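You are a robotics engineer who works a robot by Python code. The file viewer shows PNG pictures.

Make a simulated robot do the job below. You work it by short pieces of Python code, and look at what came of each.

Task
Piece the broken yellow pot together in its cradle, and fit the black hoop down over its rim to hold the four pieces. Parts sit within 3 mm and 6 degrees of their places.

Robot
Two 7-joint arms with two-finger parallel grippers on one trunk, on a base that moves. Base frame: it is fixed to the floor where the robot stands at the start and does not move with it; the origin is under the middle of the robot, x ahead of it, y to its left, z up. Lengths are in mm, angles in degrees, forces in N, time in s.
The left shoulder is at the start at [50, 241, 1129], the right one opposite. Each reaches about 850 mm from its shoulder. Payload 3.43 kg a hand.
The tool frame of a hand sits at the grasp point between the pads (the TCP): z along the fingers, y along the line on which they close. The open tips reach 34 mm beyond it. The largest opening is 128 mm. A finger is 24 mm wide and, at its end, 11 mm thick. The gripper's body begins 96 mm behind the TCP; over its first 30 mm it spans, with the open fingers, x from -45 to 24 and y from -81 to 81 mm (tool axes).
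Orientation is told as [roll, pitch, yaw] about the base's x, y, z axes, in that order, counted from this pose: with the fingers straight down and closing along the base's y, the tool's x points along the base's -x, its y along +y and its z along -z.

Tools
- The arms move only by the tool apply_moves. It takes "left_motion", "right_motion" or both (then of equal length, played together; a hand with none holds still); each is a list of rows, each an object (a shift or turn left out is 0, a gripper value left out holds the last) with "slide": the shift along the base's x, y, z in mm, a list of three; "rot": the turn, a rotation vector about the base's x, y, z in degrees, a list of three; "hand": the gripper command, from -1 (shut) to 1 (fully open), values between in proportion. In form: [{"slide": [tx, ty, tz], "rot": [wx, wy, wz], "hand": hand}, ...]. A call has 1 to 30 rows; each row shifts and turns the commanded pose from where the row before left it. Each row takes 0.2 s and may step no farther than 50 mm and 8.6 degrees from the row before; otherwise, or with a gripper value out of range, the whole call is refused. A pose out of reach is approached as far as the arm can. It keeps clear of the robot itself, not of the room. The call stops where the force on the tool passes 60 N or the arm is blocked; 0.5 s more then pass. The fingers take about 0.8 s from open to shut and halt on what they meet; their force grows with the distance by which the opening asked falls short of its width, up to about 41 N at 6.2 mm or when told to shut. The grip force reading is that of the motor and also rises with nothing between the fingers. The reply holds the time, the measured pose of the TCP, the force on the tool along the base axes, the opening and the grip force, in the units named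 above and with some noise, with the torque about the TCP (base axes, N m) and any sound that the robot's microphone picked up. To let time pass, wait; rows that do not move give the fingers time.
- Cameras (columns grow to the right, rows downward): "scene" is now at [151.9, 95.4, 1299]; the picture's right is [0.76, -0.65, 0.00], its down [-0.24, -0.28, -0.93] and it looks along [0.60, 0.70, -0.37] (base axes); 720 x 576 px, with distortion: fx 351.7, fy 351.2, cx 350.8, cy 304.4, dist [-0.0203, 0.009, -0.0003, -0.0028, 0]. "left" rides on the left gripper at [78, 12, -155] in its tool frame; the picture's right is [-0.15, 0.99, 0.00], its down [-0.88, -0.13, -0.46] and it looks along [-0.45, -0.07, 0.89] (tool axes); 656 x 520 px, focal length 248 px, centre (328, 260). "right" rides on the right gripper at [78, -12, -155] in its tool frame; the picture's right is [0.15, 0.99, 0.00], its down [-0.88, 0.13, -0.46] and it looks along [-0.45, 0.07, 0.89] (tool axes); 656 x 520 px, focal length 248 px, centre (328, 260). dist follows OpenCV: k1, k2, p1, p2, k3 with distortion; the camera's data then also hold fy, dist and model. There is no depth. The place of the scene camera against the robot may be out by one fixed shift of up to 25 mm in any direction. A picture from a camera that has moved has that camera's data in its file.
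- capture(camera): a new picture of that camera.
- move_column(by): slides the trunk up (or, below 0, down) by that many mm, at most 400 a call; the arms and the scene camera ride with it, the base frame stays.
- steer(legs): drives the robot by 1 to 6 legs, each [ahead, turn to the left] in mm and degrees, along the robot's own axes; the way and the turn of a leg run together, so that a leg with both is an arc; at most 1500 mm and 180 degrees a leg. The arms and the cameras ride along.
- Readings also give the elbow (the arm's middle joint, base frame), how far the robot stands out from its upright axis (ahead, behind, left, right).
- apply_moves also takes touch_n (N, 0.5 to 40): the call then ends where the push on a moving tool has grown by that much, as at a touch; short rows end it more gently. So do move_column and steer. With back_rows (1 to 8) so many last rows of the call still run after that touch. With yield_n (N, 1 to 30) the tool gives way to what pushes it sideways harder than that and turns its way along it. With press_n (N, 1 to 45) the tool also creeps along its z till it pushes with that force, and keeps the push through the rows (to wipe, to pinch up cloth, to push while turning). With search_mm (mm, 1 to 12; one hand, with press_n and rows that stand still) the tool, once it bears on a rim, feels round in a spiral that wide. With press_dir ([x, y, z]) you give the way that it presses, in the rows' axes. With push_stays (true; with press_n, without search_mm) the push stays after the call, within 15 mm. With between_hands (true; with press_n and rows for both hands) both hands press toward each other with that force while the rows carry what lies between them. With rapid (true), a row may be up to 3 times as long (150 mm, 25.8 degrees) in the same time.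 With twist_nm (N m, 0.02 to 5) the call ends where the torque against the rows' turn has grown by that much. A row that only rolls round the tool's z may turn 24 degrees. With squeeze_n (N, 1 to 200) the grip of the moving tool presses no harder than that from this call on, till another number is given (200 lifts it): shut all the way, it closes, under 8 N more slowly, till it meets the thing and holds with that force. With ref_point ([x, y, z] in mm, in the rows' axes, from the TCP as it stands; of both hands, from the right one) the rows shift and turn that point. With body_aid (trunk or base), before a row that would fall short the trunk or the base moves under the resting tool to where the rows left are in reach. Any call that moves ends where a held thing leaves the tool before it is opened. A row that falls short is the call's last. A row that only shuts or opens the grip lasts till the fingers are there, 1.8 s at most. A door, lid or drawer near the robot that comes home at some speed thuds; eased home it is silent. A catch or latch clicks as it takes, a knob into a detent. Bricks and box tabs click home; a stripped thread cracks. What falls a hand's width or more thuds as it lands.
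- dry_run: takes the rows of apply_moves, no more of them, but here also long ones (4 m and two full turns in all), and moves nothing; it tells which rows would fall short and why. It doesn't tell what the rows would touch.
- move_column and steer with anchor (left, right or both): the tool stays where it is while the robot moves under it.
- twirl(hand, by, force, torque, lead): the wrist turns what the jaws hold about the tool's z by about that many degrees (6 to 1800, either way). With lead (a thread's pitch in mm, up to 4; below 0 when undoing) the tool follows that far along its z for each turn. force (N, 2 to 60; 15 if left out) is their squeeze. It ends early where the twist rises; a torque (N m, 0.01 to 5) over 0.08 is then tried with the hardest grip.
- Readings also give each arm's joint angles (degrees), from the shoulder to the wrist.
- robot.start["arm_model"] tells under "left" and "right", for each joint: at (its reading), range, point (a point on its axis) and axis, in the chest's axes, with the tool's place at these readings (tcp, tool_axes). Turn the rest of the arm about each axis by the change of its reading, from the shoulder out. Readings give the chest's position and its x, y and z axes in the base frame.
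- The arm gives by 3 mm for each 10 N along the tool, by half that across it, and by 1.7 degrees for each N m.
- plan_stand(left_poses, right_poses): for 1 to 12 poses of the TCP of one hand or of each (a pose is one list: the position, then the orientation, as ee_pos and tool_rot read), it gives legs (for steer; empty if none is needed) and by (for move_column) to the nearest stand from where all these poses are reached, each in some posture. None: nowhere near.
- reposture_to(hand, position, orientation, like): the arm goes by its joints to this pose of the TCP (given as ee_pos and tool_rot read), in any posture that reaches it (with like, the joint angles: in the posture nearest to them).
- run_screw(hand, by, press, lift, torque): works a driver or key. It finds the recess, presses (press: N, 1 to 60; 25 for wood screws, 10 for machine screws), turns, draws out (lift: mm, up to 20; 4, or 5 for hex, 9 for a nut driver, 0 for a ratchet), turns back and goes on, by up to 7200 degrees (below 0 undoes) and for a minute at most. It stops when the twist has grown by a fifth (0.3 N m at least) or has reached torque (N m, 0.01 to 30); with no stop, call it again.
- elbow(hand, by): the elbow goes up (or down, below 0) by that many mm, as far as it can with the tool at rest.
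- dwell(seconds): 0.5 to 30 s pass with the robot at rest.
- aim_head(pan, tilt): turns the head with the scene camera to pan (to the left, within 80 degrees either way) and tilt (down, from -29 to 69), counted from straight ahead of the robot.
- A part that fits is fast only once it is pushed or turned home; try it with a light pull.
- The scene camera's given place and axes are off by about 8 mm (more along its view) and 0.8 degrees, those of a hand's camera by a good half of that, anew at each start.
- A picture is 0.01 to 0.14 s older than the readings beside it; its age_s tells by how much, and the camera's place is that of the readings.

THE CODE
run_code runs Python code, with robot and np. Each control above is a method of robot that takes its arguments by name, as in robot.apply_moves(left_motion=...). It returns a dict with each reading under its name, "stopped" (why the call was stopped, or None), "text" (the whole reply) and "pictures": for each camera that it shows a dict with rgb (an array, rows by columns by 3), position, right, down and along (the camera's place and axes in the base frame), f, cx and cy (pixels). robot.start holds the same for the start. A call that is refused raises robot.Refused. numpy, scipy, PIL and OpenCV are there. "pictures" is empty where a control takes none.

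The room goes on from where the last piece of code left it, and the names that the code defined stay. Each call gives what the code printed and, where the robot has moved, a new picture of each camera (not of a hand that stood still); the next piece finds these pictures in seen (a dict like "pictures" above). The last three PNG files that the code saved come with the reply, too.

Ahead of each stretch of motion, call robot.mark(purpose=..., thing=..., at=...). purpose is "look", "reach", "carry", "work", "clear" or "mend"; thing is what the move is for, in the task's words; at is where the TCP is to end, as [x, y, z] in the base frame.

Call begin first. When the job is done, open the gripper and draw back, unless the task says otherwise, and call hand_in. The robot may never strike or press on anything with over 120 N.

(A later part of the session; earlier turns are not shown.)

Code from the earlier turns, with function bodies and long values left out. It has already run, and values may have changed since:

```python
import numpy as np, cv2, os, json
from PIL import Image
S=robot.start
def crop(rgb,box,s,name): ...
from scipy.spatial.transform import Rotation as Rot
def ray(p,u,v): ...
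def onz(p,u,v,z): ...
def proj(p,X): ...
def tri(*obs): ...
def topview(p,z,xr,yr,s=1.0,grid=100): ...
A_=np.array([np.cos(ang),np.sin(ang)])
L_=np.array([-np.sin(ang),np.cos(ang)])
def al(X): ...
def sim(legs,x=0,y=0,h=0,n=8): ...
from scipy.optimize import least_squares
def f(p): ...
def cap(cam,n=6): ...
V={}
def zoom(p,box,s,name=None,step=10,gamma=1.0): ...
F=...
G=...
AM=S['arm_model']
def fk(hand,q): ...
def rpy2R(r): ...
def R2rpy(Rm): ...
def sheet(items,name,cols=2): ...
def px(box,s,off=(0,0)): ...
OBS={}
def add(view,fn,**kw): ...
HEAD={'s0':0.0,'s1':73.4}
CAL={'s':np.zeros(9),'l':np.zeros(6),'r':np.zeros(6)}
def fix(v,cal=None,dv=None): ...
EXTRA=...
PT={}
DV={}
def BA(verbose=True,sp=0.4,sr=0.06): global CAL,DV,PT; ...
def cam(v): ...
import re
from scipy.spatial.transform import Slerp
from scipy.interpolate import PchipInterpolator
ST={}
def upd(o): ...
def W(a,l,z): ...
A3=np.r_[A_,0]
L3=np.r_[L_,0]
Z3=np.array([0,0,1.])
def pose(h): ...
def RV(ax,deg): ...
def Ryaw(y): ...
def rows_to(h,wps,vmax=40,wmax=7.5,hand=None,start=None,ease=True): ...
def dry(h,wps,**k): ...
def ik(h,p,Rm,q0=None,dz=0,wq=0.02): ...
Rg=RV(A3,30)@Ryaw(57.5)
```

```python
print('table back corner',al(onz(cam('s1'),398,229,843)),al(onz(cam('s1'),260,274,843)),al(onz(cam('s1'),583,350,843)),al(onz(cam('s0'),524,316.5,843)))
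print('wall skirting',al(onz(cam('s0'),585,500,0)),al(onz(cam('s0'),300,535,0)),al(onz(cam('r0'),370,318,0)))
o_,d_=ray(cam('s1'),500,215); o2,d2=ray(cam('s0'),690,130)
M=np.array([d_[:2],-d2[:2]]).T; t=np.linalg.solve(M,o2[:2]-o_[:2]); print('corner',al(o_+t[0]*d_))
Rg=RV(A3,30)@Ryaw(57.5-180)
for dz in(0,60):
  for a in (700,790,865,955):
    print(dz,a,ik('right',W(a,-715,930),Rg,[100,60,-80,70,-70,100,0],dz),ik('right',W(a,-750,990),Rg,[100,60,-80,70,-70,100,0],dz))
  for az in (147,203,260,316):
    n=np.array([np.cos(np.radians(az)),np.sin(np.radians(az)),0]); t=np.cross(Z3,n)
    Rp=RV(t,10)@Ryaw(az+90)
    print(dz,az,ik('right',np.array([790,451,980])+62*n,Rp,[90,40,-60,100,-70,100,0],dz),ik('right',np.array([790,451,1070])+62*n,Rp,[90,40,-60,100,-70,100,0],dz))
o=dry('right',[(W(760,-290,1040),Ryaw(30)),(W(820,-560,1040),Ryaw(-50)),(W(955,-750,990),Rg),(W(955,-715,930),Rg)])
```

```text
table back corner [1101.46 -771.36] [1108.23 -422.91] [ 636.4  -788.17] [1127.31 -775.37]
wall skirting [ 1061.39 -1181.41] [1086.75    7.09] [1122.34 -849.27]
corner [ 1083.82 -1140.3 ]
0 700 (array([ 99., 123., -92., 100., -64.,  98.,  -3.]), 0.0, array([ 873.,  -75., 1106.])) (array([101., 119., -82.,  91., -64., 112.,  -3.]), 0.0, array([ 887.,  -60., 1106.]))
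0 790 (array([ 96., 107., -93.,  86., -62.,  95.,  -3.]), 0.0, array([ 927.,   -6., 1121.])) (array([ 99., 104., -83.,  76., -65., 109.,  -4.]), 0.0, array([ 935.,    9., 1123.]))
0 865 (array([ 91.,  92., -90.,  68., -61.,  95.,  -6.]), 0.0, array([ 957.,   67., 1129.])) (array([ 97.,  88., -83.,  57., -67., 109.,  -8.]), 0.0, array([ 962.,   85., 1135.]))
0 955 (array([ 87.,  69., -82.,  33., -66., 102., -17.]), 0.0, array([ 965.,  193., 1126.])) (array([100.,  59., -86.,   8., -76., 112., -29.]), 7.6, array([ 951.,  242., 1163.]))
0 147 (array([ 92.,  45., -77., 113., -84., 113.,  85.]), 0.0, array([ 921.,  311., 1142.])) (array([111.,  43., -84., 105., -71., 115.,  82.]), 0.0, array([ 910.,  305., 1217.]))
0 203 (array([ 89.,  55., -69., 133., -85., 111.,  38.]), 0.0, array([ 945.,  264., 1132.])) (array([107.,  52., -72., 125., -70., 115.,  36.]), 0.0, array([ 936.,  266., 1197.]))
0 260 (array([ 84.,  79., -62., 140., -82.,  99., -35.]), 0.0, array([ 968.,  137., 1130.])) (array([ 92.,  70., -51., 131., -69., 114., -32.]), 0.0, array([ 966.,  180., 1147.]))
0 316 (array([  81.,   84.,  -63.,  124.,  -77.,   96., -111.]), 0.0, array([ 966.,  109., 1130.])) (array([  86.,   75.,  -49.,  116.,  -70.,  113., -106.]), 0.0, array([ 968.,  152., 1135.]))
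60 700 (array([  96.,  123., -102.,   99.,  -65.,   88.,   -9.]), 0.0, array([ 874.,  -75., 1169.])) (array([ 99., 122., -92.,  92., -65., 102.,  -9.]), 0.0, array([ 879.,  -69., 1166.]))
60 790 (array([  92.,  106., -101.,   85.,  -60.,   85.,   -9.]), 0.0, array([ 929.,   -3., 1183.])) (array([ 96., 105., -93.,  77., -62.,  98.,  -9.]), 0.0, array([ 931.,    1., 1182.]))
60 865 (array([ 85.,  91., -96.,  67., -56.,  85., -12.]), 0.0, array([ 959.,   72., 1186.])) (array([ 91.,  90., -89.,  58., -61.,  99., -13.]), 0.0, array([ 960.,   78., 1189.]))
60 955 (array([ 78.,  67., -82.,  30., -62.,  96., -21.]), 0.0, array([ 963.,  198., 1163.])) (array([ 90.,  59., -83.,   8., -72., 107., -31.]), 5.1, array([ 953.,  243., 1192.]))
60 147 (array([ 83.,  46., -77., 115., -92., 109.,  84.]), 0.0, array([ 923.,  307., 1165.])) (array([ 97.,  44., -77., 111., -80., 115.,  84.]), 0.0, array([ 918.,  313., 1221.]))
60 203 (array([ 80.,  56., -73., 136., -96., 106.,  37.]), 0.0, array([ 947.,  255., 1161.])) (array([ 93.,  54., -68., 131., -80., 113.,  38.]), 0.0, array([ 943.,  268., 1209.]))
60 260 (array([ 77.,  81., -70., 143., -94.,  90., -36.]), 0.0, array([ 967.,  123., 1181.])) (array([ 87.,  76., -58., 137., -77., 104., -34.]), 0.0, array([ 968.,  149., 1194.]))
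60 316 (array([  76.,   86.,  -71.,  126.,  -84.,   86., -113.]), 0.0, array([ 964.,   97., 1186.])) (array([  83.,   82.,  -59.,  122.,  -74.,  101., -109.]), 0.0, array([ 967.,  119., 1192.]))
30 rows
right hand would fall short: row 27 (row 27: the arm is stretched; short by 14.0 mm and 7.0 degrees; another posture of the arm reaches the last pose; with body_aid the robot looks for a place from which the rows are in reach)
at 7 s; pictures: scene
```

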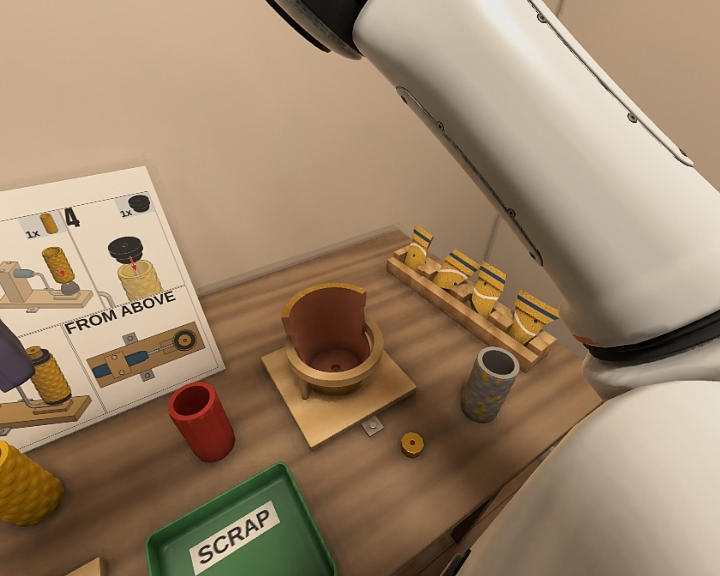

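```python
LOG=[]
def go(h,wps,show=True,**k):
    ex={x:k.pop(x) for x in list(k) if x in('touch_n','squeeze_n','yield_n','press_n','press_dir','back_rows','body_aid','search_mm','ref_point')}
    rows=rows_to(h,wps,**k)
    for i in range(0,len(rows),30):
        o=upd(robot.apply_moves(**{h+'_motion':rows[i:i+30]},**ex))
        if o['stopped']: break
    if show: rep(h,o,wps[-1])
    return o
def rep(h,o,wp=None):
    p,Rm=pose(h)
    s=f"t={o['t']} stop={o['stopped']} pos={p} rpy={ST[h+'_tool_rot']} F={ST[h+'_contact_force']} T={ST[h+'_ft_torque']} w={ST[h+'_width']} g={ST[h+'_gripper_force']} q={ST[h+'_joint angles']} chest={ST['chest position']}"
    if wp is not None: s+=f" err={p-wp[0]} {Rot.from_matrix(Rm@wp[1].T).as_rotvec(degrees=True)}"
    print(s)
    for ln in o['text'].split('\n'):
        if not re.match(r'(t|left_|right_|trunk travel|robot x|stands out|chest|head pan)',ln): print('  |',ln)
def snap(n,cams='rs',h='right'):
    for c in cams:
        V[c+str(n)]=cap({'r':'right','s':'scene','l':'left'}[c],5); V[c+str(n)]['st']=dict(ST)
robot.mark(purpose="reach",thing="pot pieces in the rack",at=[float(x) for x in W(830,-650,1000)])
go('right',[(W(765,-325,1035),Ryaw(20))]); snap(2)
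go('right',[(W(795,-490,1030),Ryaw(-20))]); snap(3)
go('right',[(W(830,-650,1000),Ryaw(-45))]); snap(4)
for i,n in enumerate((2,3)): Image.fromarray(V['r%d'%n]['rgb']).save('ab'[i]+'.png')
```

```text
t=9.1 stop=None pos=[ 686.1  471.8 1036.5] rpy=[0.0, 0.3, 19.9] F=[-0.3, 0.2, -0.2] T=[-0.02, -0.02, -0.01] w=128.2 g=0.0 q=[118.5, 46.3, -95.0, 116.3, -65.3, 95.4, -56.2] chest=[411.5, 168.0, 1127.5] err=[0.96 1.23 1.5 ] [-0.1   0.28 -0.1 ]
  | right joints allow a turn about the tool's z of: [250.0, -120.0]
t=11.0 stop=None pos=[ 839.   405.9 1028.6] rpy=[0.0, -0.4, -20.0] F=[-1.4, 1.1, -0.1] T=[-0.02, 0.0, 0.01] w=128.2 g=0.1 q=[122.2, 74.6, -98.5, 119.0, -71.5, 105.8, -40.4] chest=[412.1, 168.6, 1127.6] err=[-1.41 -1.32 -1.4 ] [-0.14 -0.38  0.  ]
  | right joints allow a turn about the tool's z of: [210.0, -130.0]
t=12.7 stop=None pos=[994.5 349.4 997.2] rpy=[-0.1, 0.1, -44.9] F=[-0.3, -0.2, -0.3] T=[-0.01, -0.04, 0.0] w=128.2 g=0.0 q=[117.2, 91.4, -96.7, 103.7, -85.4, 110.0, -48.5] chest=[412.2, 168.7, 1127.6] err=[ 0.34 -1.37 -2.8 ] [-0.    0.14  0.1 ]
  | right joints allow a turn about the tool's z of: [220.0, -120.0]
at 13 s; pictures: scene, right, a.png, b.png
```

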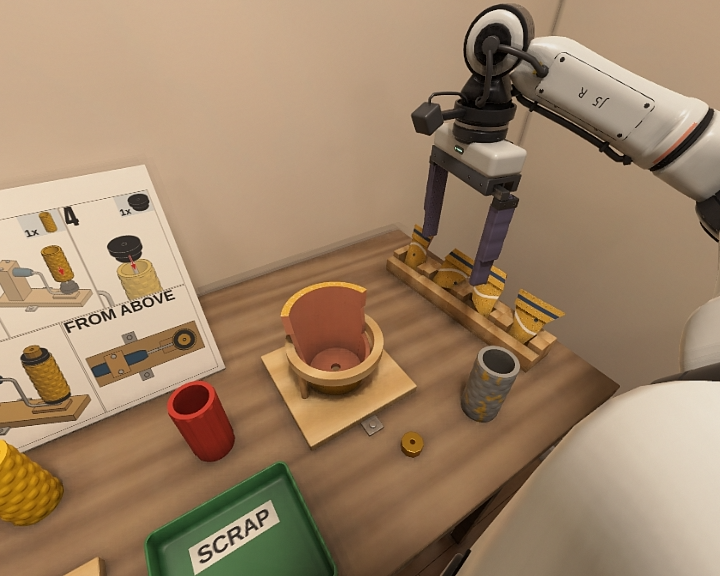

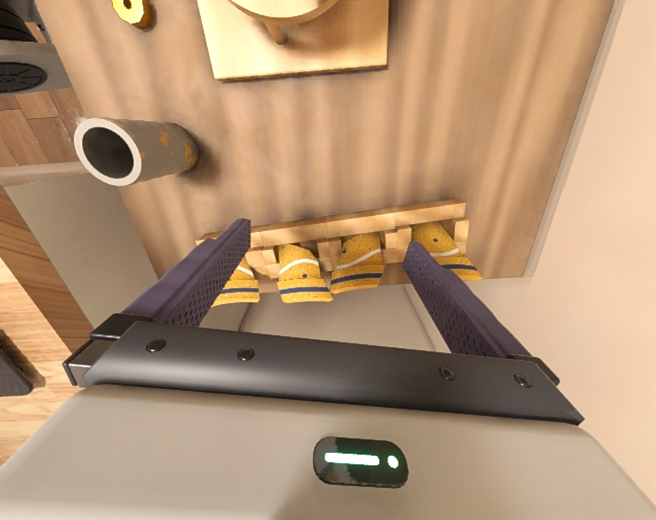

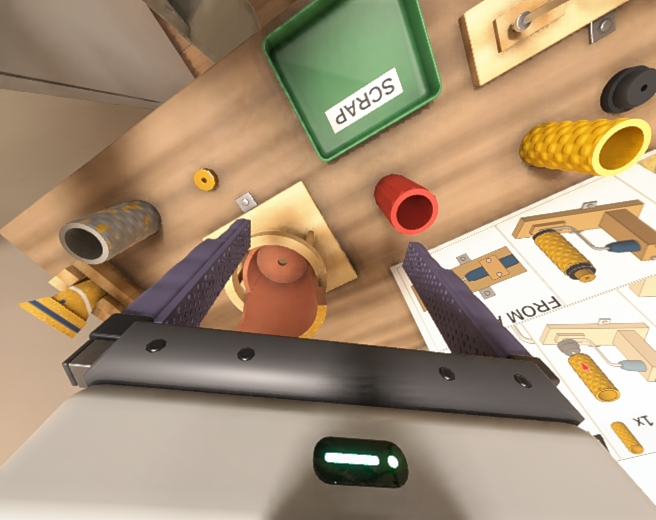

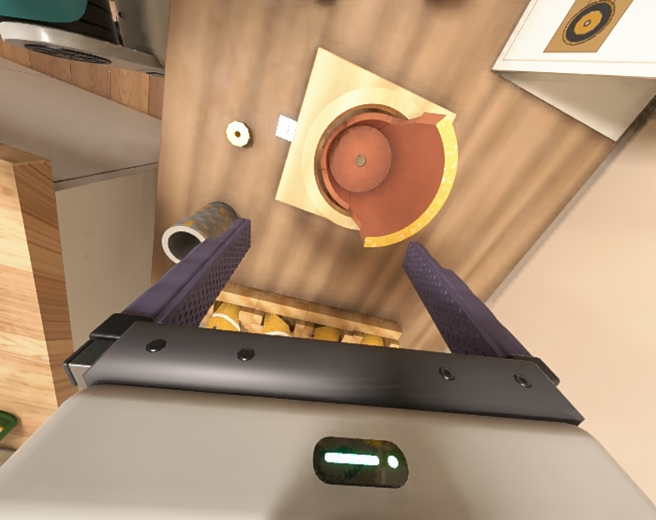

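```python
zoom(V['r3'],(270,40,470,255),6,'a.png')
zoom(V['r2'],(190,160,370,345),6,'b.png')
zoom(V['r4'],(190,190,490,315),5,'c.png')
```

```text
at 13 s; pictures: a.png, b.png, c.png
```

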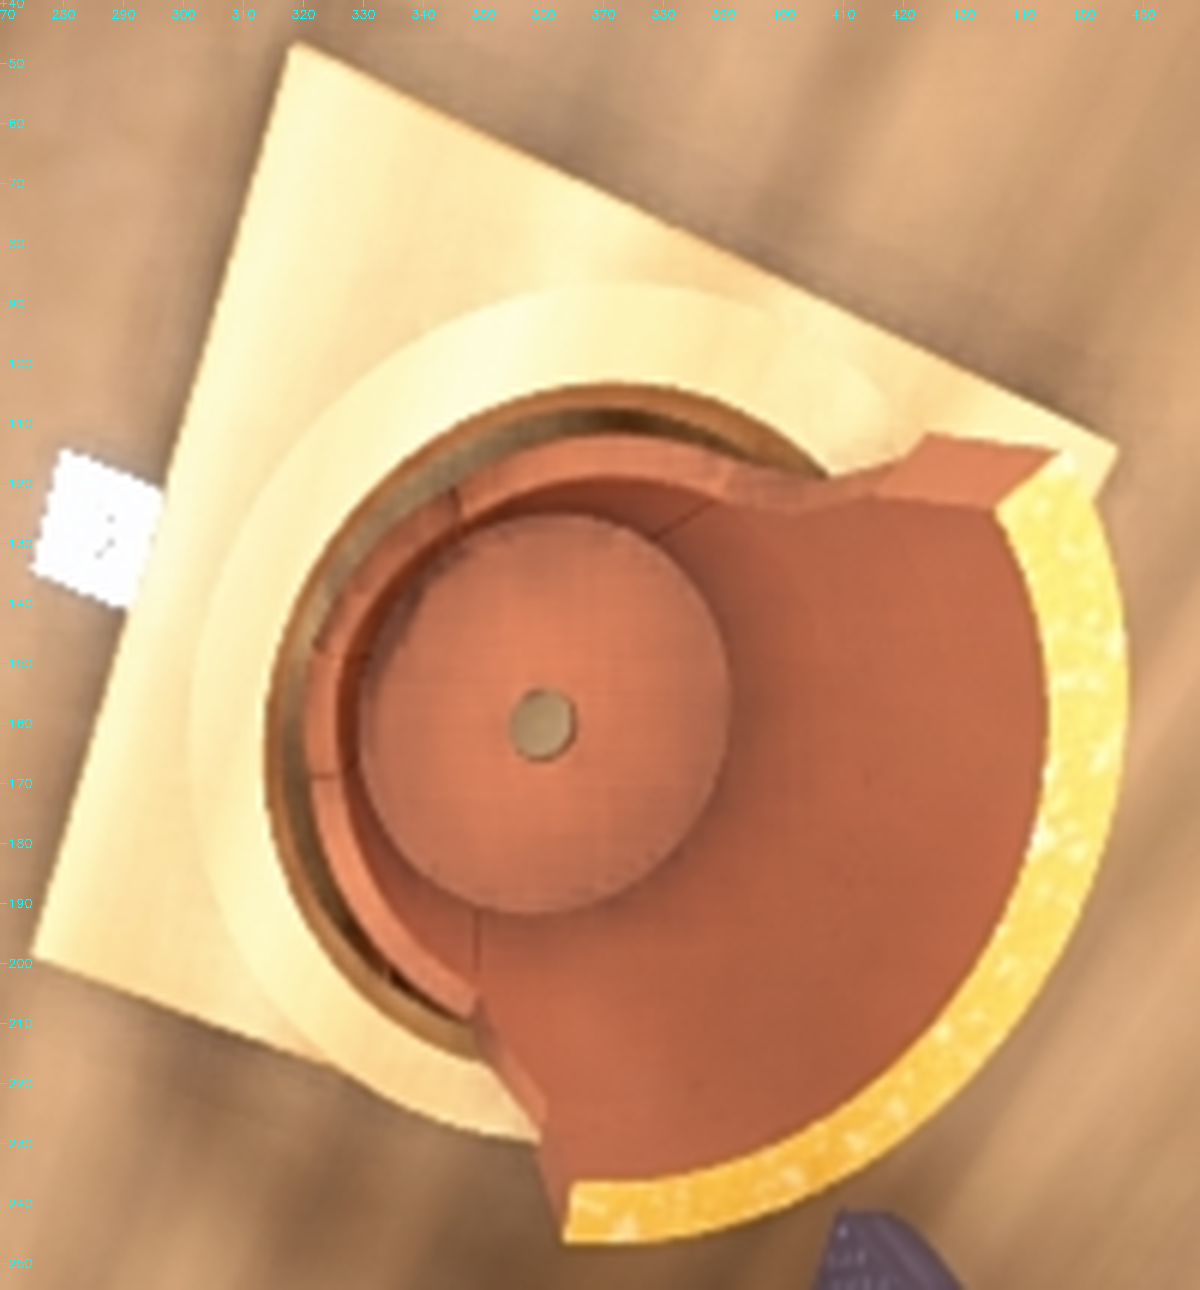

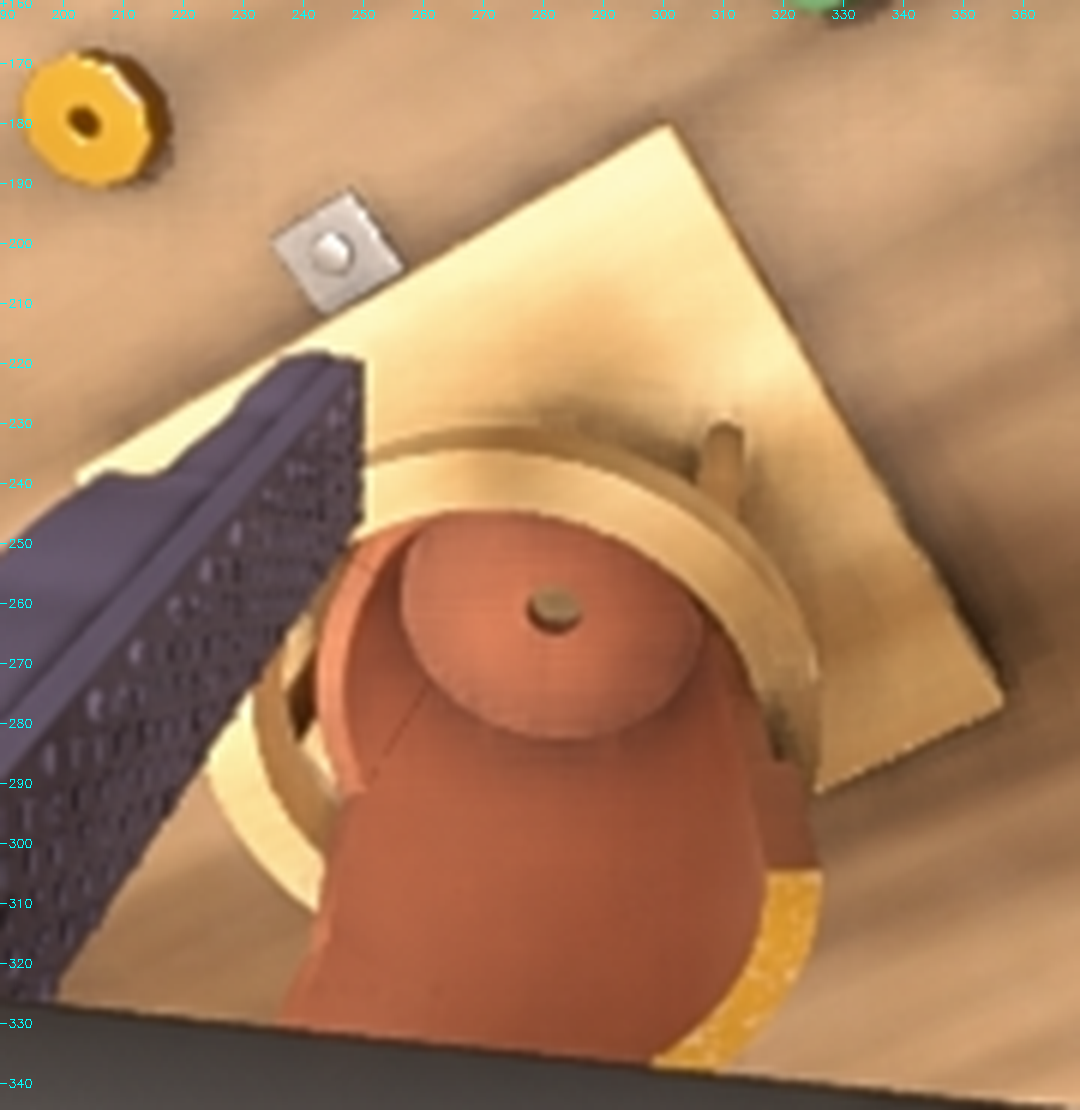

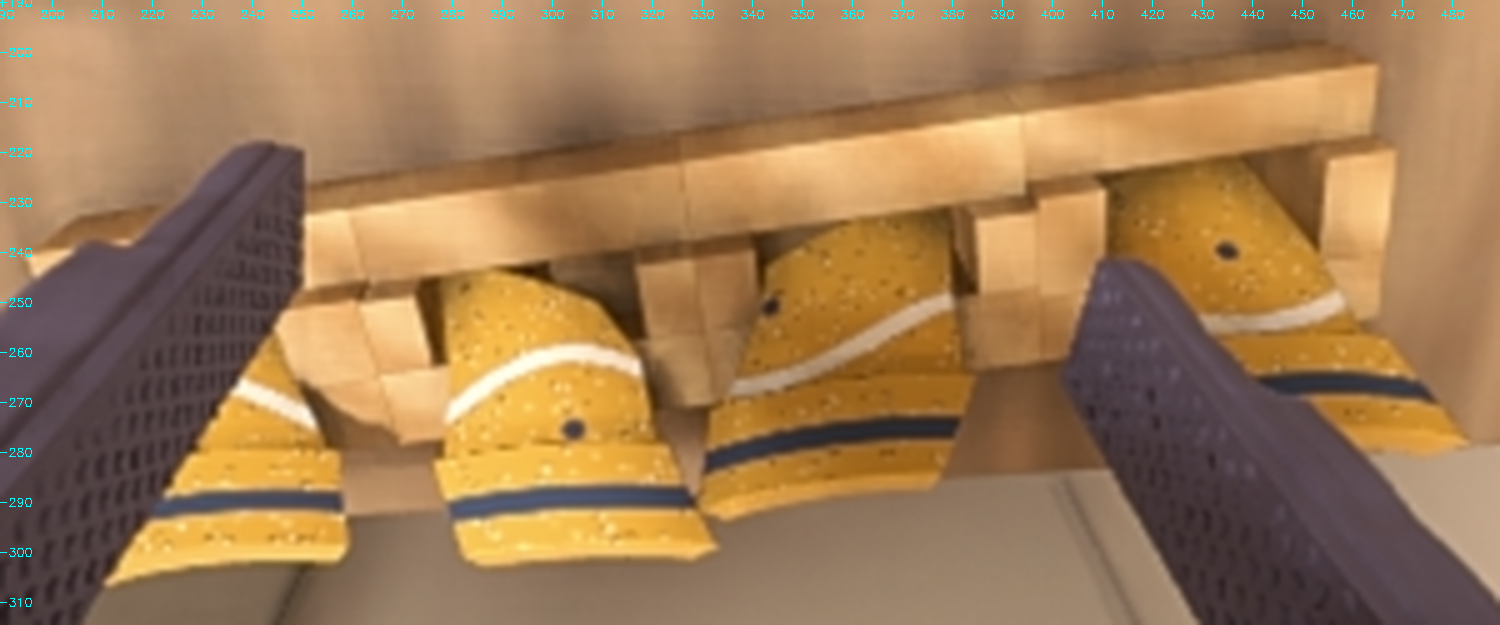

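```python
add('r3',px((270,40),6),bFL=(292,42),bBL=(1120,447),bFR=(30,955),rimLo=(1073,450),rimLi=(994,509),rimRo=(564,1243),rimRi=(573,1181),drain=(543,724))
add('r2',px((190,160),6),bFL=(668,122),bBL=(1004,706),brass=(85,121),screw=(333,252),drain=(553,611),rimLo=(822,870),rimLi=(766,871))
add('r4',px((190,190),5),dotB=(574,429),dotC=(769,305),dotD=(1227,250))
BA(False)
def patches(items,name,r=12,s=8,cols=7):
    ims=[];info=[]
    for v,k,uv in items:
        u0,v0=int(round(uv[0]))-r,int(round(uv[1]))-r
        im=zoom(V[v],(u0,v0,u0+2*r+1,v0+2*r+1),s,step=0)
        cv2.drawMarker(im,(int((uv[0]-u0+.5)*s),int((uv[1]-v0+.5)*s)),(255,0,255),0,5)
        cv2.putText(im,f'{v} {k}',(3,14),0,0.5,(0,255,0),1); ims.append(im); info.append((v,k,u0,v0))
    while len(ims)%cols: ims.append(np.zeros_like(ims[0]))
    Image.fromarray(np.vstack([np.hstack(ims[i:i+cols]) for i in range(0,len(ims),cols)])).save(name)
    global PINFO; PINFO=(info,(2*r+1)*s,s,cols)
def pick(*xy):
    info,w,s,cols=PINFO
    for X,Y in xy:
        i=int(Y//w)*cols+int(X//w); v,k,u0,v0=info[i]
        OBS.setdefault(k,{})[v]=(u0+(X%w)/s-.5,v0+(Y%w)/s-.5)
PT['bBR']=PT['bBL']+PT['bFR']-PT['bFL']
def cand(views,keys=None):
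    it=[]
    for v in views:
        for k in (keys or PT):
            if v in OBS.get(k,{}): continue
            c=cam(v); uv=proj(c,PT[k])[0]; H,Wd=c['rgb'].shape[:2]
            if (PT[k]-c['position'])@c['along']>50 and 3<uv[0]<Wd-3 and 3<uv[1]<(H-3 if v[0]=='s' else 330): it.append((v,k,uv))
    return it
patches(cand(['r2','r3','r4','s4']),'a.png')
```

```text
cost 49.87302108211867 123
s [-10.83  -0.68 -11.42   0.07  -0.14   0.     2.24   3.41   9.44] +- [1.81 4.44 3.31 0.17 0.16 0.13 1.13 1.65 5.46]
l [ 3.45  0.03  3.17 -0.13 -0.09  0.09] +- [2.03 2.05 1.82 0.21 0.18 0.15]
r [-2.18 -2.31 -1.06 -0.03  0.32  0.26] +- [1.14 1.37 1.65 0.14 0.11 0.12]
rBR [491.7 557.7 856.5] [ 734.6 -115. ] [1.1 1.1 2.2] {'l0': 1.3, 'r1': 0.2, 'l1': 0.5, 'r0': 0.5, 's0': 0.4}
s0 [0.21 0.22]
s0 [-1.84  0.7 ]
at 13 s; pictures: a.png
```

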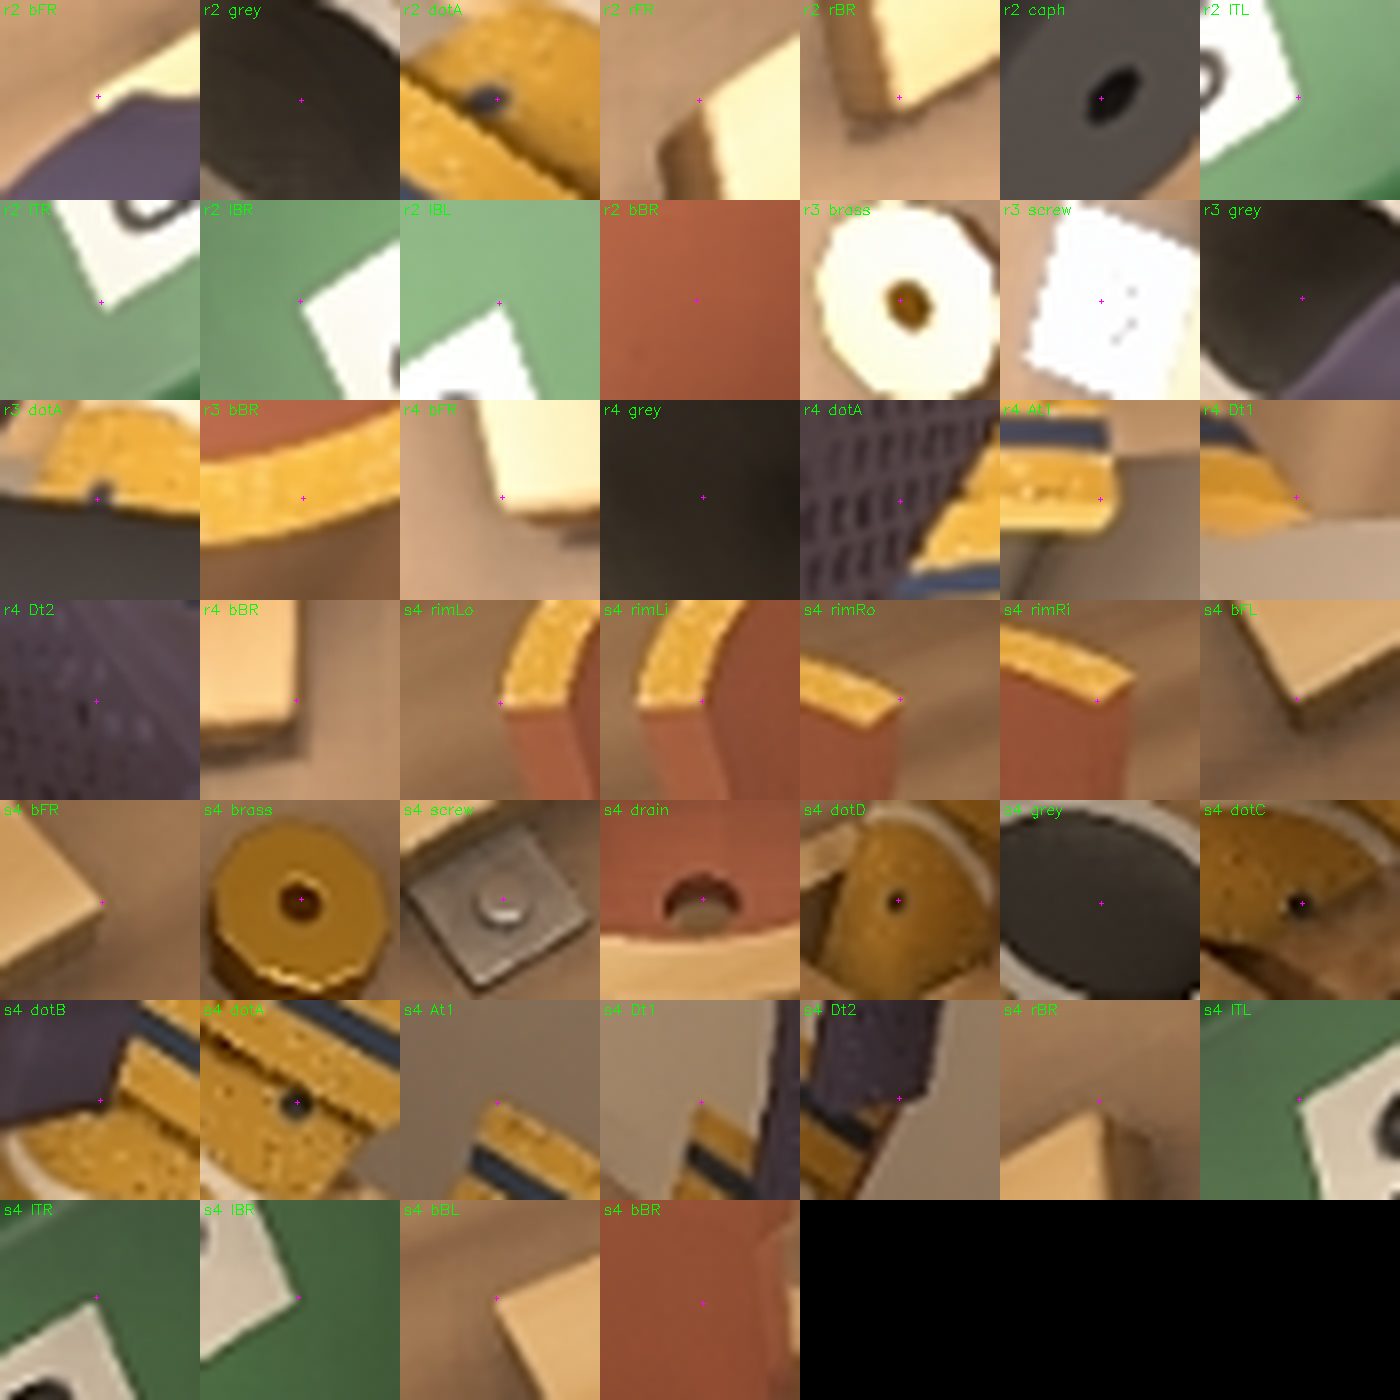

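```python
pick((698,105),(901,112),(1114,96),(1301,100),(107,312),(300,306),(502,305),(909,306),(503,514),(297,716))
for k in('At1','Dt1','Dt2'): OBS.pop(k)
OBS['rBR'].pop('l0')
BA(True)
def toolpts(v,h='right'):
    st=V[v]['st']; return np.array(st[h+'_ee_pos']),rpy2R(st[h+'_tool_rot'])
for v in('r2','r3','r4'):
    p,Rm=toolpts(v)
    print(v,(V[v]['position']-p)@Rm,(cam(v)['position']-p)@Rm, DV[v])
    print(proj(cam(v),p+np.array([[12,-64,34],[-12,-64,34],[12,64,34],[-12,64,34]])@Rm.T).ravel())
p,Rm=toolpts('s4'); tips=np.array([[x,y,34] for y in(-75,-64,64,75) for x in(-12,12)])
def overlay(v,box,s,pts=None,lines=None,name=None,gamma=1.0,step=10):
    im=zoom(V[v],box,s,gamma=gamma,step=step); c=cam(v)
    def P(X): return (proj(c,X)-box[:2]+.5)*s
    if pts is not None:
        for q in P(pts): cv2.circle(im,(int(q[0]),int(q[1])),2,(255,0,255),-1)
    for i,ln in enumerate(lines or []):
        col=(0,255,0)
        if isinstance(ln,tuple): ln,col=ln
        cv2.polylines(im,[(P(ln)*16).astype(np.int32)],False,col,1,cv2.LINE_AA,4)
    if name: Image.fromarray(im).save(name)
    return im
overlay('s4',(405,200,515,300),9,p+tips@Rm.T,name='a.png',gamma=0.7)
p,Rm=toolpts('s3'); overlay('s3',(300,190,460,330),7,p+tips@Rm.T,name='b.png',gamma=0.7)
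p,Rm=toolpts('r3'); overlay('r3',(215,205,440,285),6,p+tips@Rm.T,name='c.png',gamma=0.7)
```

```text
cost 49.562757588600704 136
s [-10.84  -0.74 -11.32   0.04  -0.16   0.02   1.88   2.76   9.57] +- [1.79 4.44 3.31 0.16 0.15 0.13 1.13 1.61 5.45]
l [ 3.04  0.26  3.29 -0.12 -0.04  0.12] +- [2.01 2.01 1.81 0.21 0.18 0.14]
r [-2.63 -2.47 -1.28 -0.05  0.3   0.3 ] +- [1.07 1.24 1.63 0.12 0.11 0.11]
rimLo [766.2 508.8 969.3] [ 840.8 -372.9] [0.9 1.1 2. ] {'s1': 0.6, 'r1': 0.8, 's0': 0.4, 'r3': 0.8, 'r2': 0.2}
rimLi [770.9 499.6 969.5] [ 835.6 -381.7] [0.9 1.  2. ] {'s1': 0.1, 'r1': 0.3, 'r3': 0.1, 'r2': 0.1}
rimRo [860.8 432.8 968.6] [ 827.5 -493.5] [1.3 0.9 2.2] {'s1': 0.2, 'r1': 0.4, 's0': 0.6, 'r3': 0.6}
rimRi [850.9 434.9 969.7] [ 824. -484.] [1.2 0.9 2.1] {'s1': 0.5, 'r1': 0.5, 's0': 0.5, 'r3': 0.3}
bFL [681.  425.4 853.4] [ 724.7 -345.8] [0.7 0.7 2. ] {'s1': 0.7, 'r1': 0.4, 'l0': 0.3, 's0': 0.4, 'r3': 0.1, 'r2': 0.3}
bFR [823.1 334.3 853.5] [ 724.2 -514.6] [0.7 0.7 2. ] {'s1': 0.6, 'r1': 0.8, 's0': 0.3, 'r3': 0.4, 'r4': 0.5}
brass [740.1 313.7 855. ] [ 662.3 -455.6] [0.7 0.6 2. ] {'s1': 0.1, 'r1': 0.2, 's0': 0.4, 'r2': 0.3, 'r3': 0.3}
screw [744.8 369.2 846.4] [ 711.6 -429.8] [1.  0.7 2.2] {'s1': 0.3, 'r1': 0.4, 's0': 0.2, 'r2': 0.2}
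drain [797.3 450.6 864.6] [ 808.4 -430.3] [1.  0.9 2.3] {'s1': 0.2, 'r1': 0.1, 'r3': 0.1, 'r2': 0.2}
dotD [1090.2  428.9  888.6] [ 947.5 -689.1] [1.8 1.2 2.6] {'s1': 0.2, 'r1': 0.1, 's0': 0.3, 'r4': 0.1}
grey [835.7 246.9 941. ] [ 657.3 -572.2] [1.5 0.7 2.3] {'s1': 0.2, 'r1': 0.2, 's0': 0.1}
dotC [1039.6  335.2  885.3] [ 841.3 -696.7] [1.4 1.  2.4] {'s1': 0.2, 's0': 0.4, 'r4': 0.1}
dotB [1028.   287.3  910.5] [ 794.6 -712.6] [1.3 1.  2.2] {'s1': 0.2, 's0': 0.1, 'r4': 0.2}
dotA [978.5 201.8 903.3] [ 695.9 -716.8] [2.7 0.9 2.7] {'s1': 0.0, 's0': 0.1}
rFR [455.1 500.6 854. ] [ 666.7 -114.9] [0.8 0.8 1.9] {'l0': 0.3, 'r1': 0.3, 'l1': 0.4, 'r0': 0.2, 's0': 0.8, 'r2': 0.2}
rFL [266.9 621.9 853.6] [667.9 109. ] [1.1 1.1 2.1] {'l0': 0.2, 'r1': 0.1, 'l1': 0.2, 's0': 0.2}
rBR [492.5 558.8 855.3] [ 735.9 -115.1] [0.9 0.9 2. ] {'r1': 0.2, 'l1': 0.1, 'r0': 0.4, 's0': 0.5, 'r2': 0.2}
rscrew [335.5 563.  843.8] [655.1  19.6] [1.  1.  2.1] {'l0': 0.4, 'r1': 0.6, 'l1': 0.3, 'r0': 0.3, 's0': 0.7}
cs1 [314.8 609.5 964.6] [683.3  62. ] [1.2 1.1 2. ] {'l0': 0.2, 'l1': 0.2, 's0': 0.4}
cs2 [335.7 641.8 964.7] [721.7  61.7] [1.2 1.2 2. ] {'l0': 0.4, 'l1': 0.4, 's0': 0.3}
caph [411.  716.8 863.7] [825.4  38.5] [1.2 1.4 2.2] {'l0': 0.1, 'r1': 0.2, 'r2': 0.0}
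lTL [535.2 487.4 843.6] [ 698.6 -189.5] [0.8 0.8 2.2] {'s1': 0.1, 'l0': 0.1, 'r1': 0.0, 'r2': 0.2}
lTR [611.8 438.1 843.4] [ 698.2 -280.6] [0.8 0.8 2.3] {'s1': 0.3, 'l0': 0.4, 'r1': 0.4, 'r2': 0.4}
lBR [597.4 415.8 843.4] [ 671.7 -280.5] [0.7 0.7 2.3] {'s1': 0.2, 'l0': 0.2, 'r1': 0.5, 'r2': 0.2}
lBL [521.2 465.1 843.3] [ 672.2 -189.7] [0.8 0.8 2.1] {'s1': 0.2, 'l0': 0.4, 'r1': 0.5, 'r2': 0.1}
bBL [772.2 567.1 854.5] [ 893.2 -346.5] [1.  1.2 2.3] {'s0': 0.1, 's1': 0.3, 'r3': 0.1, 'r2': 0.5}
s0 [0.13 0.2 ]
s0 [-1.99  0.61]
r2 [  78.05  -14.16 -155.69] [  80.43  -16.89 -155.45] [-0.11  0.25 -0.26  0.02  0.02  0.06]
[254.87 218.61 254.54 246.13 411.43 239.99 403.23 265.26]
r3 [  76.99  -12.67 -155.94] [  79.2   -16.16 -155.7 ] [-0.02 -0.5  -0.25 -0.05  0.01  0.01]
[254.25 217.41 253.97 245.05 411.12 238.8  402.96 264.2 ]
r4 [  76.38  -13.15 -156.74] [  78.9   -16.03 -156.89] [-0.01  0.2   0.13  0.02 -0.   -0.03]
[254.05 216.95 253.79 244.52 410.22 238.02 402.18 263.37]
at 13 s; pictures: a.png, b.png, c.png
```

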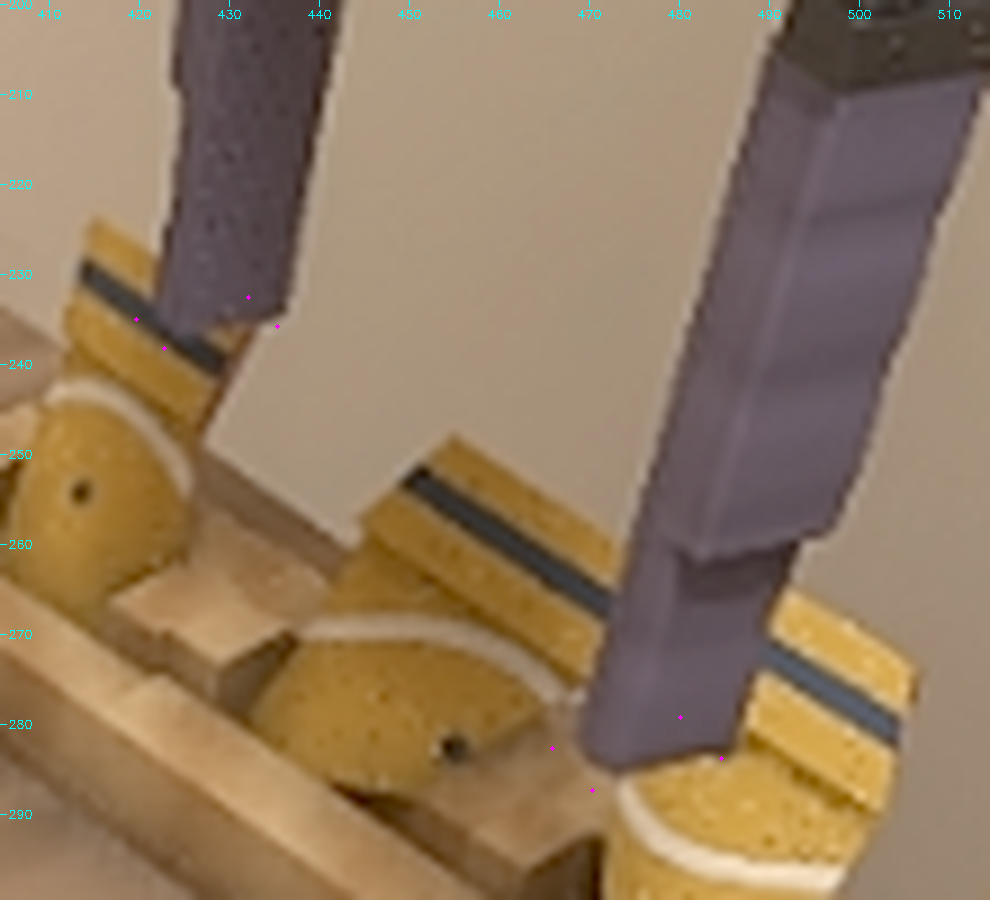

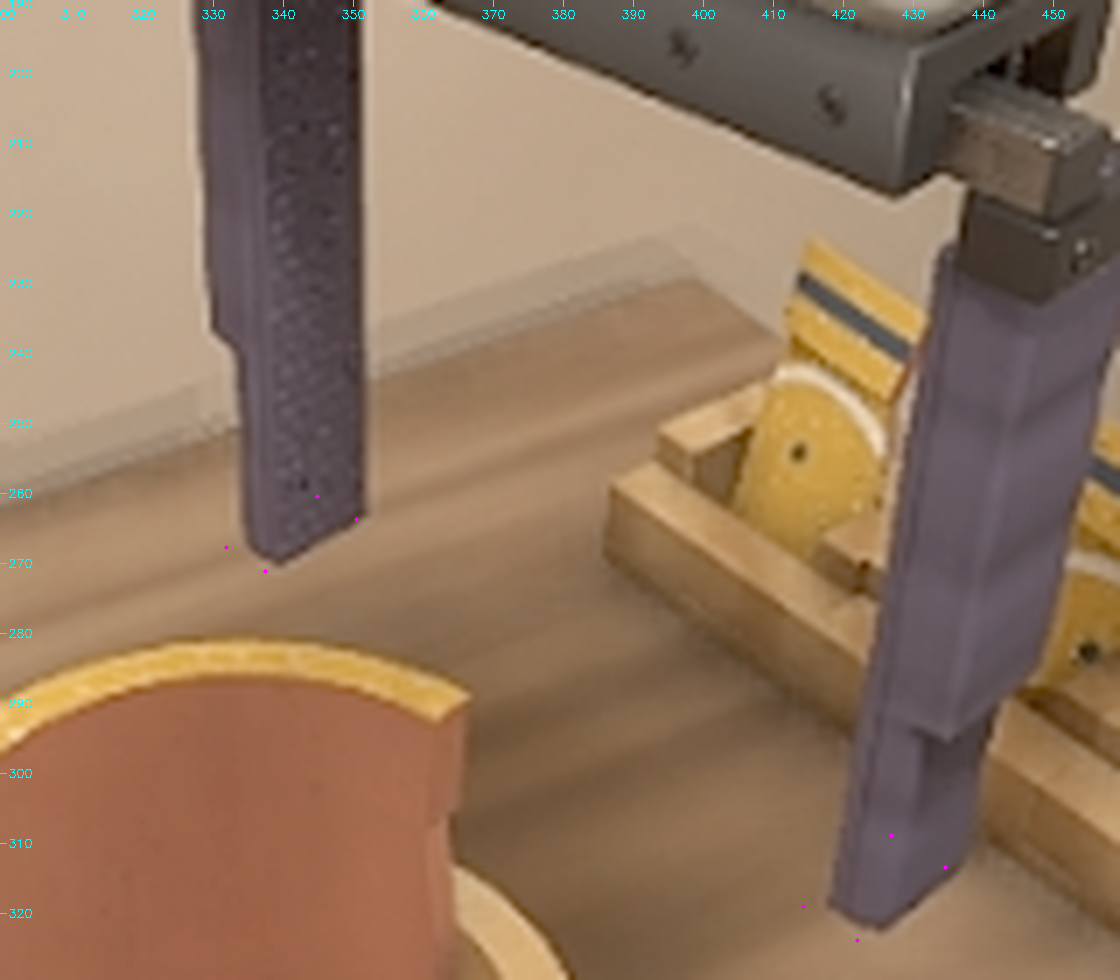

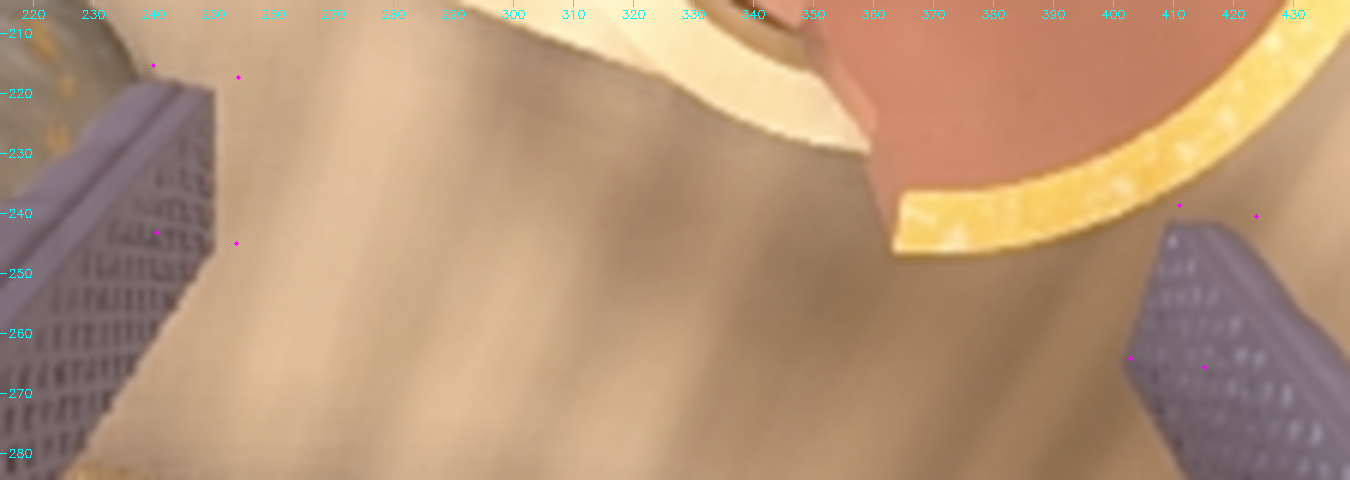

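```python
def camM(p):
    M=np.stack([p['right'],p['down'],p['along']],1); U,_,Wt=np.linalg.svd(M); return U@Wt
for i in range(3):
    o=upd(robot.dwell(seconds=0.5)); q=robot.capture(camera='right')['pictures']['right']; p,Rm=pose('right')
    print(p,ST['right_tool_rot'],q['position'],(q['position']-p)@Rm,(Rm.T@camM(q)).T.round(4).ravel(),ST['right_contact_force'])
print(V['r4']['position'],seen['right']['position'])
for v,h,pp,rr in (('r0','right',S['right_ee_pos'],S['right_tool_rot']),('l0','left',S['left_ee_pos'],S['left_tool_rot']),('r1','right',[469.5,467.8,1199.7],[0,.1,73.5]),('l1','left',[45.9,652.7,1167.9],[0,-.1,73.4])):
    Rm=rpy2R(rr); print(v,(V[v]['position']-np.array(pp))@Rm,(Rm.T@camM(V[v])).T.round(4).ravel())
np.set_printoptions(precision=3)
print((Rm.T@camM(V[v])).T)
zoom(V['r4'],(225,210,265,260),14,'a.png',step=5,gamma=0.7);zoom(V['r4'],(392,232,432,282),14,'b.png',step=5,gamma=0.7)
```

```text
[994.1 349.  997. ] [0.0, 0.0, -44.9] [ 931.   395.7 1153. ] [  77.66  -11.46 -156.  ] [ 0.15  0.99  0.   -0.88  0.13 -0.45 -0.45  0.07  0.89] [0.1, 1.2, 0.0]
[994.  349.  997.1] [0.0, 0.0, -44.9] [ 931.   395.7 1153. ] [  77.59  -11.39 -155.9 ] [ 0.15  0.99  0.   -0.88  0.13 -0.45 -0.45  0.07  0.89] [-0.3, -0.5, -0.4]
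[994.  349.1 997.1] [0.0, 0.0, -44.9] [ 931.   395.7 1153.1] [  77.52  -11.46 -156.  ] [ 0.15  0.99  0.   -0.88  0.13 -0.45 -0.45  0.07  0.89] [0.6, 1.1, 0.2]
[ 931.5  394.  1154.1] [ 931.5  394.  1154.1]
r0 [  76.77  -12.6  -155.77] [ 0.15  0.99 -0.   -0.88  0.13 -0.46 -0.45  0.07  0.89]
l0 [  77.21   10.44 -155.13] [-0.15  0.99 -0.   -0.88 -0.13 -0.45 -0.45 -0.07  0.89]
r1 [  79.02  -11.96 -155.76] [ 0.14  0.99  0.   -0.88  0.13 -0.46 -0.45  0.07  0.89]
l1 [  75.6    11.92 -155.53] [-0.15  0.99  0.   -0.88 -0.13 -0.46 -0.45 -0.07  0.89]
[[-0.145  0.989  0.001]
 [-0.881 -0.129 -0.456]
 [-0.451 -0.067  0.89 ]]
at 14 s; pictures: scene, a.png, b.png
```

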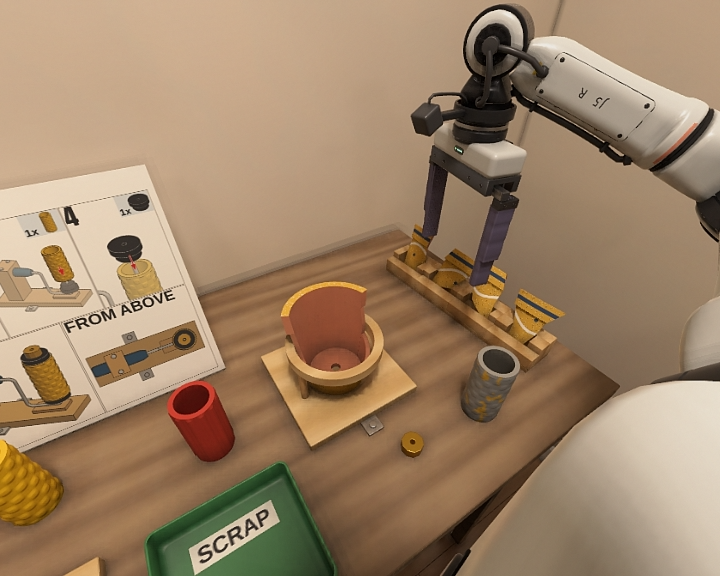

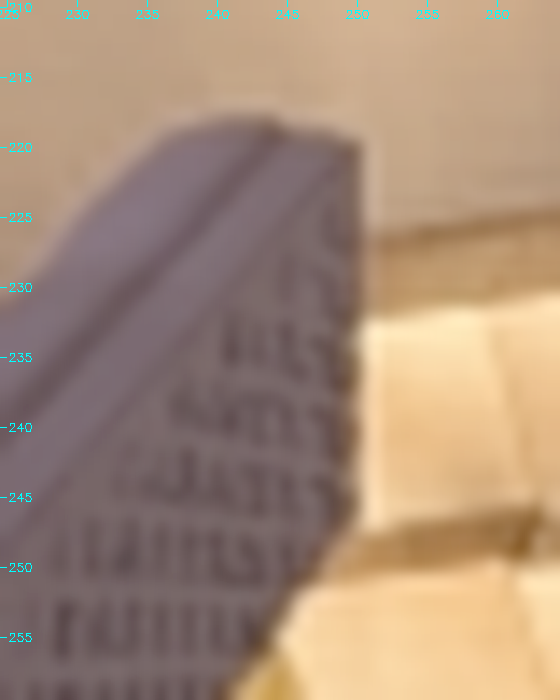

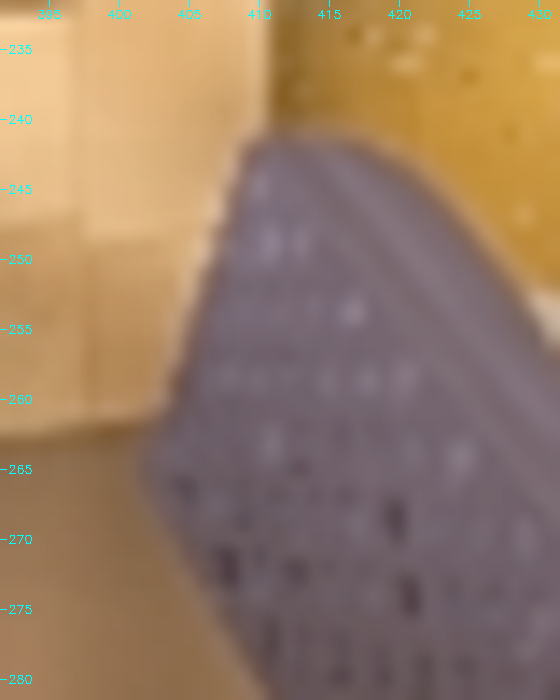

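```python
snap(5)
def shift(a,b,box):
    g=lambda p:cv2.cvtColor(p['rgb'],cv2.COLOR_RGB2GRAY)[box[1]:box[3],box[0]:box[2]].astype(np.float32)
    M=np.eye(2,3,dtype=np.float32); cv2.findTransformECC(g(a),g(b),M,cv2.MOTION_TRANSLATION); return M[:,2]
for box,X in(((265,215,395,305),PT['dotB']),((200,20,260,100),PT['bFR']),((60,110,200,190),PT['grey'])):
    print(shift(V['r4'],V['r5'],box),proj(V['r5'],X)-proj(V['r4'],X))
print(shift(V['s4'],V['s5'],(260,270,420,450)),proj(V['s5'],PT['drain'])-proj(V['s4'],PT['drain']))
print(shift(V['s4'],V['s5'],(410,90,530,210)))
print(V['s1']['position'],V['s2']['position'],V['s3']['position'],V['s4']['position'],V['s5']['position'])
for v in('s2','s3','s4'): print(shift(V['s1'],V[v],(170,500,300,570)),proj(V[v],PT['lTR'])-proj(V['s1'],PT['lTR']))
print(Rot.from_matrix(camM(V['r5'])@camM(V['r4']).T).as_rotvec(degrees=True))
print(o['text'])
```

```text
[ 0.092 -0.057] [[-1.137  1.433]]
[-0.038 -0.461] [[-1.371  1.305]]
[-0.191 -0.065] [[-1.968  1.778]]
[ 0.084 -0.003] [[-0.     0.012]]
[-0.125  0.461]
[ 531.1  282.5 1257.3] [ 531.1  282.4 1256.6] [ 531.1  282.4 1255.5] [ 531.1  282.5 1255.4] [ 531.1  282.5 1255.4]
[-0.287 -0.133] [[-0.192 -0.285]]
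[-0.343 -0.553] [[-0.382 -0.654]]
[-0.469 -0.548] [[-0.328 -0.689]]
[ 0.008 -0.032  0.038]
t: 14.2
left_ee_pos: [45.9, 652.7, 1167.9]
left_tool_rot: [0.0, -0.1, 73.4]
left_contact_force: [0.7, -0.2, -0.1]
left_mean force: [0.2, -0.08, 0.15]
left_ft_torque: [0.01, 0.01, -0.02]
left_width: 128.1
left_gripper_force: 0.0
left_joint angles: [-1.8, 125.0, 17.0, 82.7, 124.4, -106.3, 3.8]
left_elbow: [-40.0, 380.5, 1310.5]
right_ee_pos: [994.0, 349.1, 997.1]
right_tool_rot: [0.0, 0.0, -44.9]
right_contact_force: [0.6, 1.1, 0.2]
right_mean force: [0.02, 0.12, 0.31]
right_ft_torque: [0.0, 0.01, -0.01]
right_width: 128.2
right_gripper_force: 0.1
right_joint angles: [117.2, 91.5, -96.7, 104.0, -85.5, 110.0, -48.4]
right_elbow: [956.0, 67.0, 1130.4]
trunk travel left (down, up): [-300.0, 101.0]
robot x, y, heading: [412.7, 166.5, 73.4]
stands out: [418.0, 280.0, 571.0, 604.0]
chest position: [412.1, 168.6, 1127.6]
chest axes: [[0.2864, 0.9581, 0.0], [-0.9581, 0.2864, 0.0], [0.0, 0.0, 1.0]]
head pan, tilt: [-48.0, 41.9]
at 14 s; pictures: none, as the robot has not moved
```

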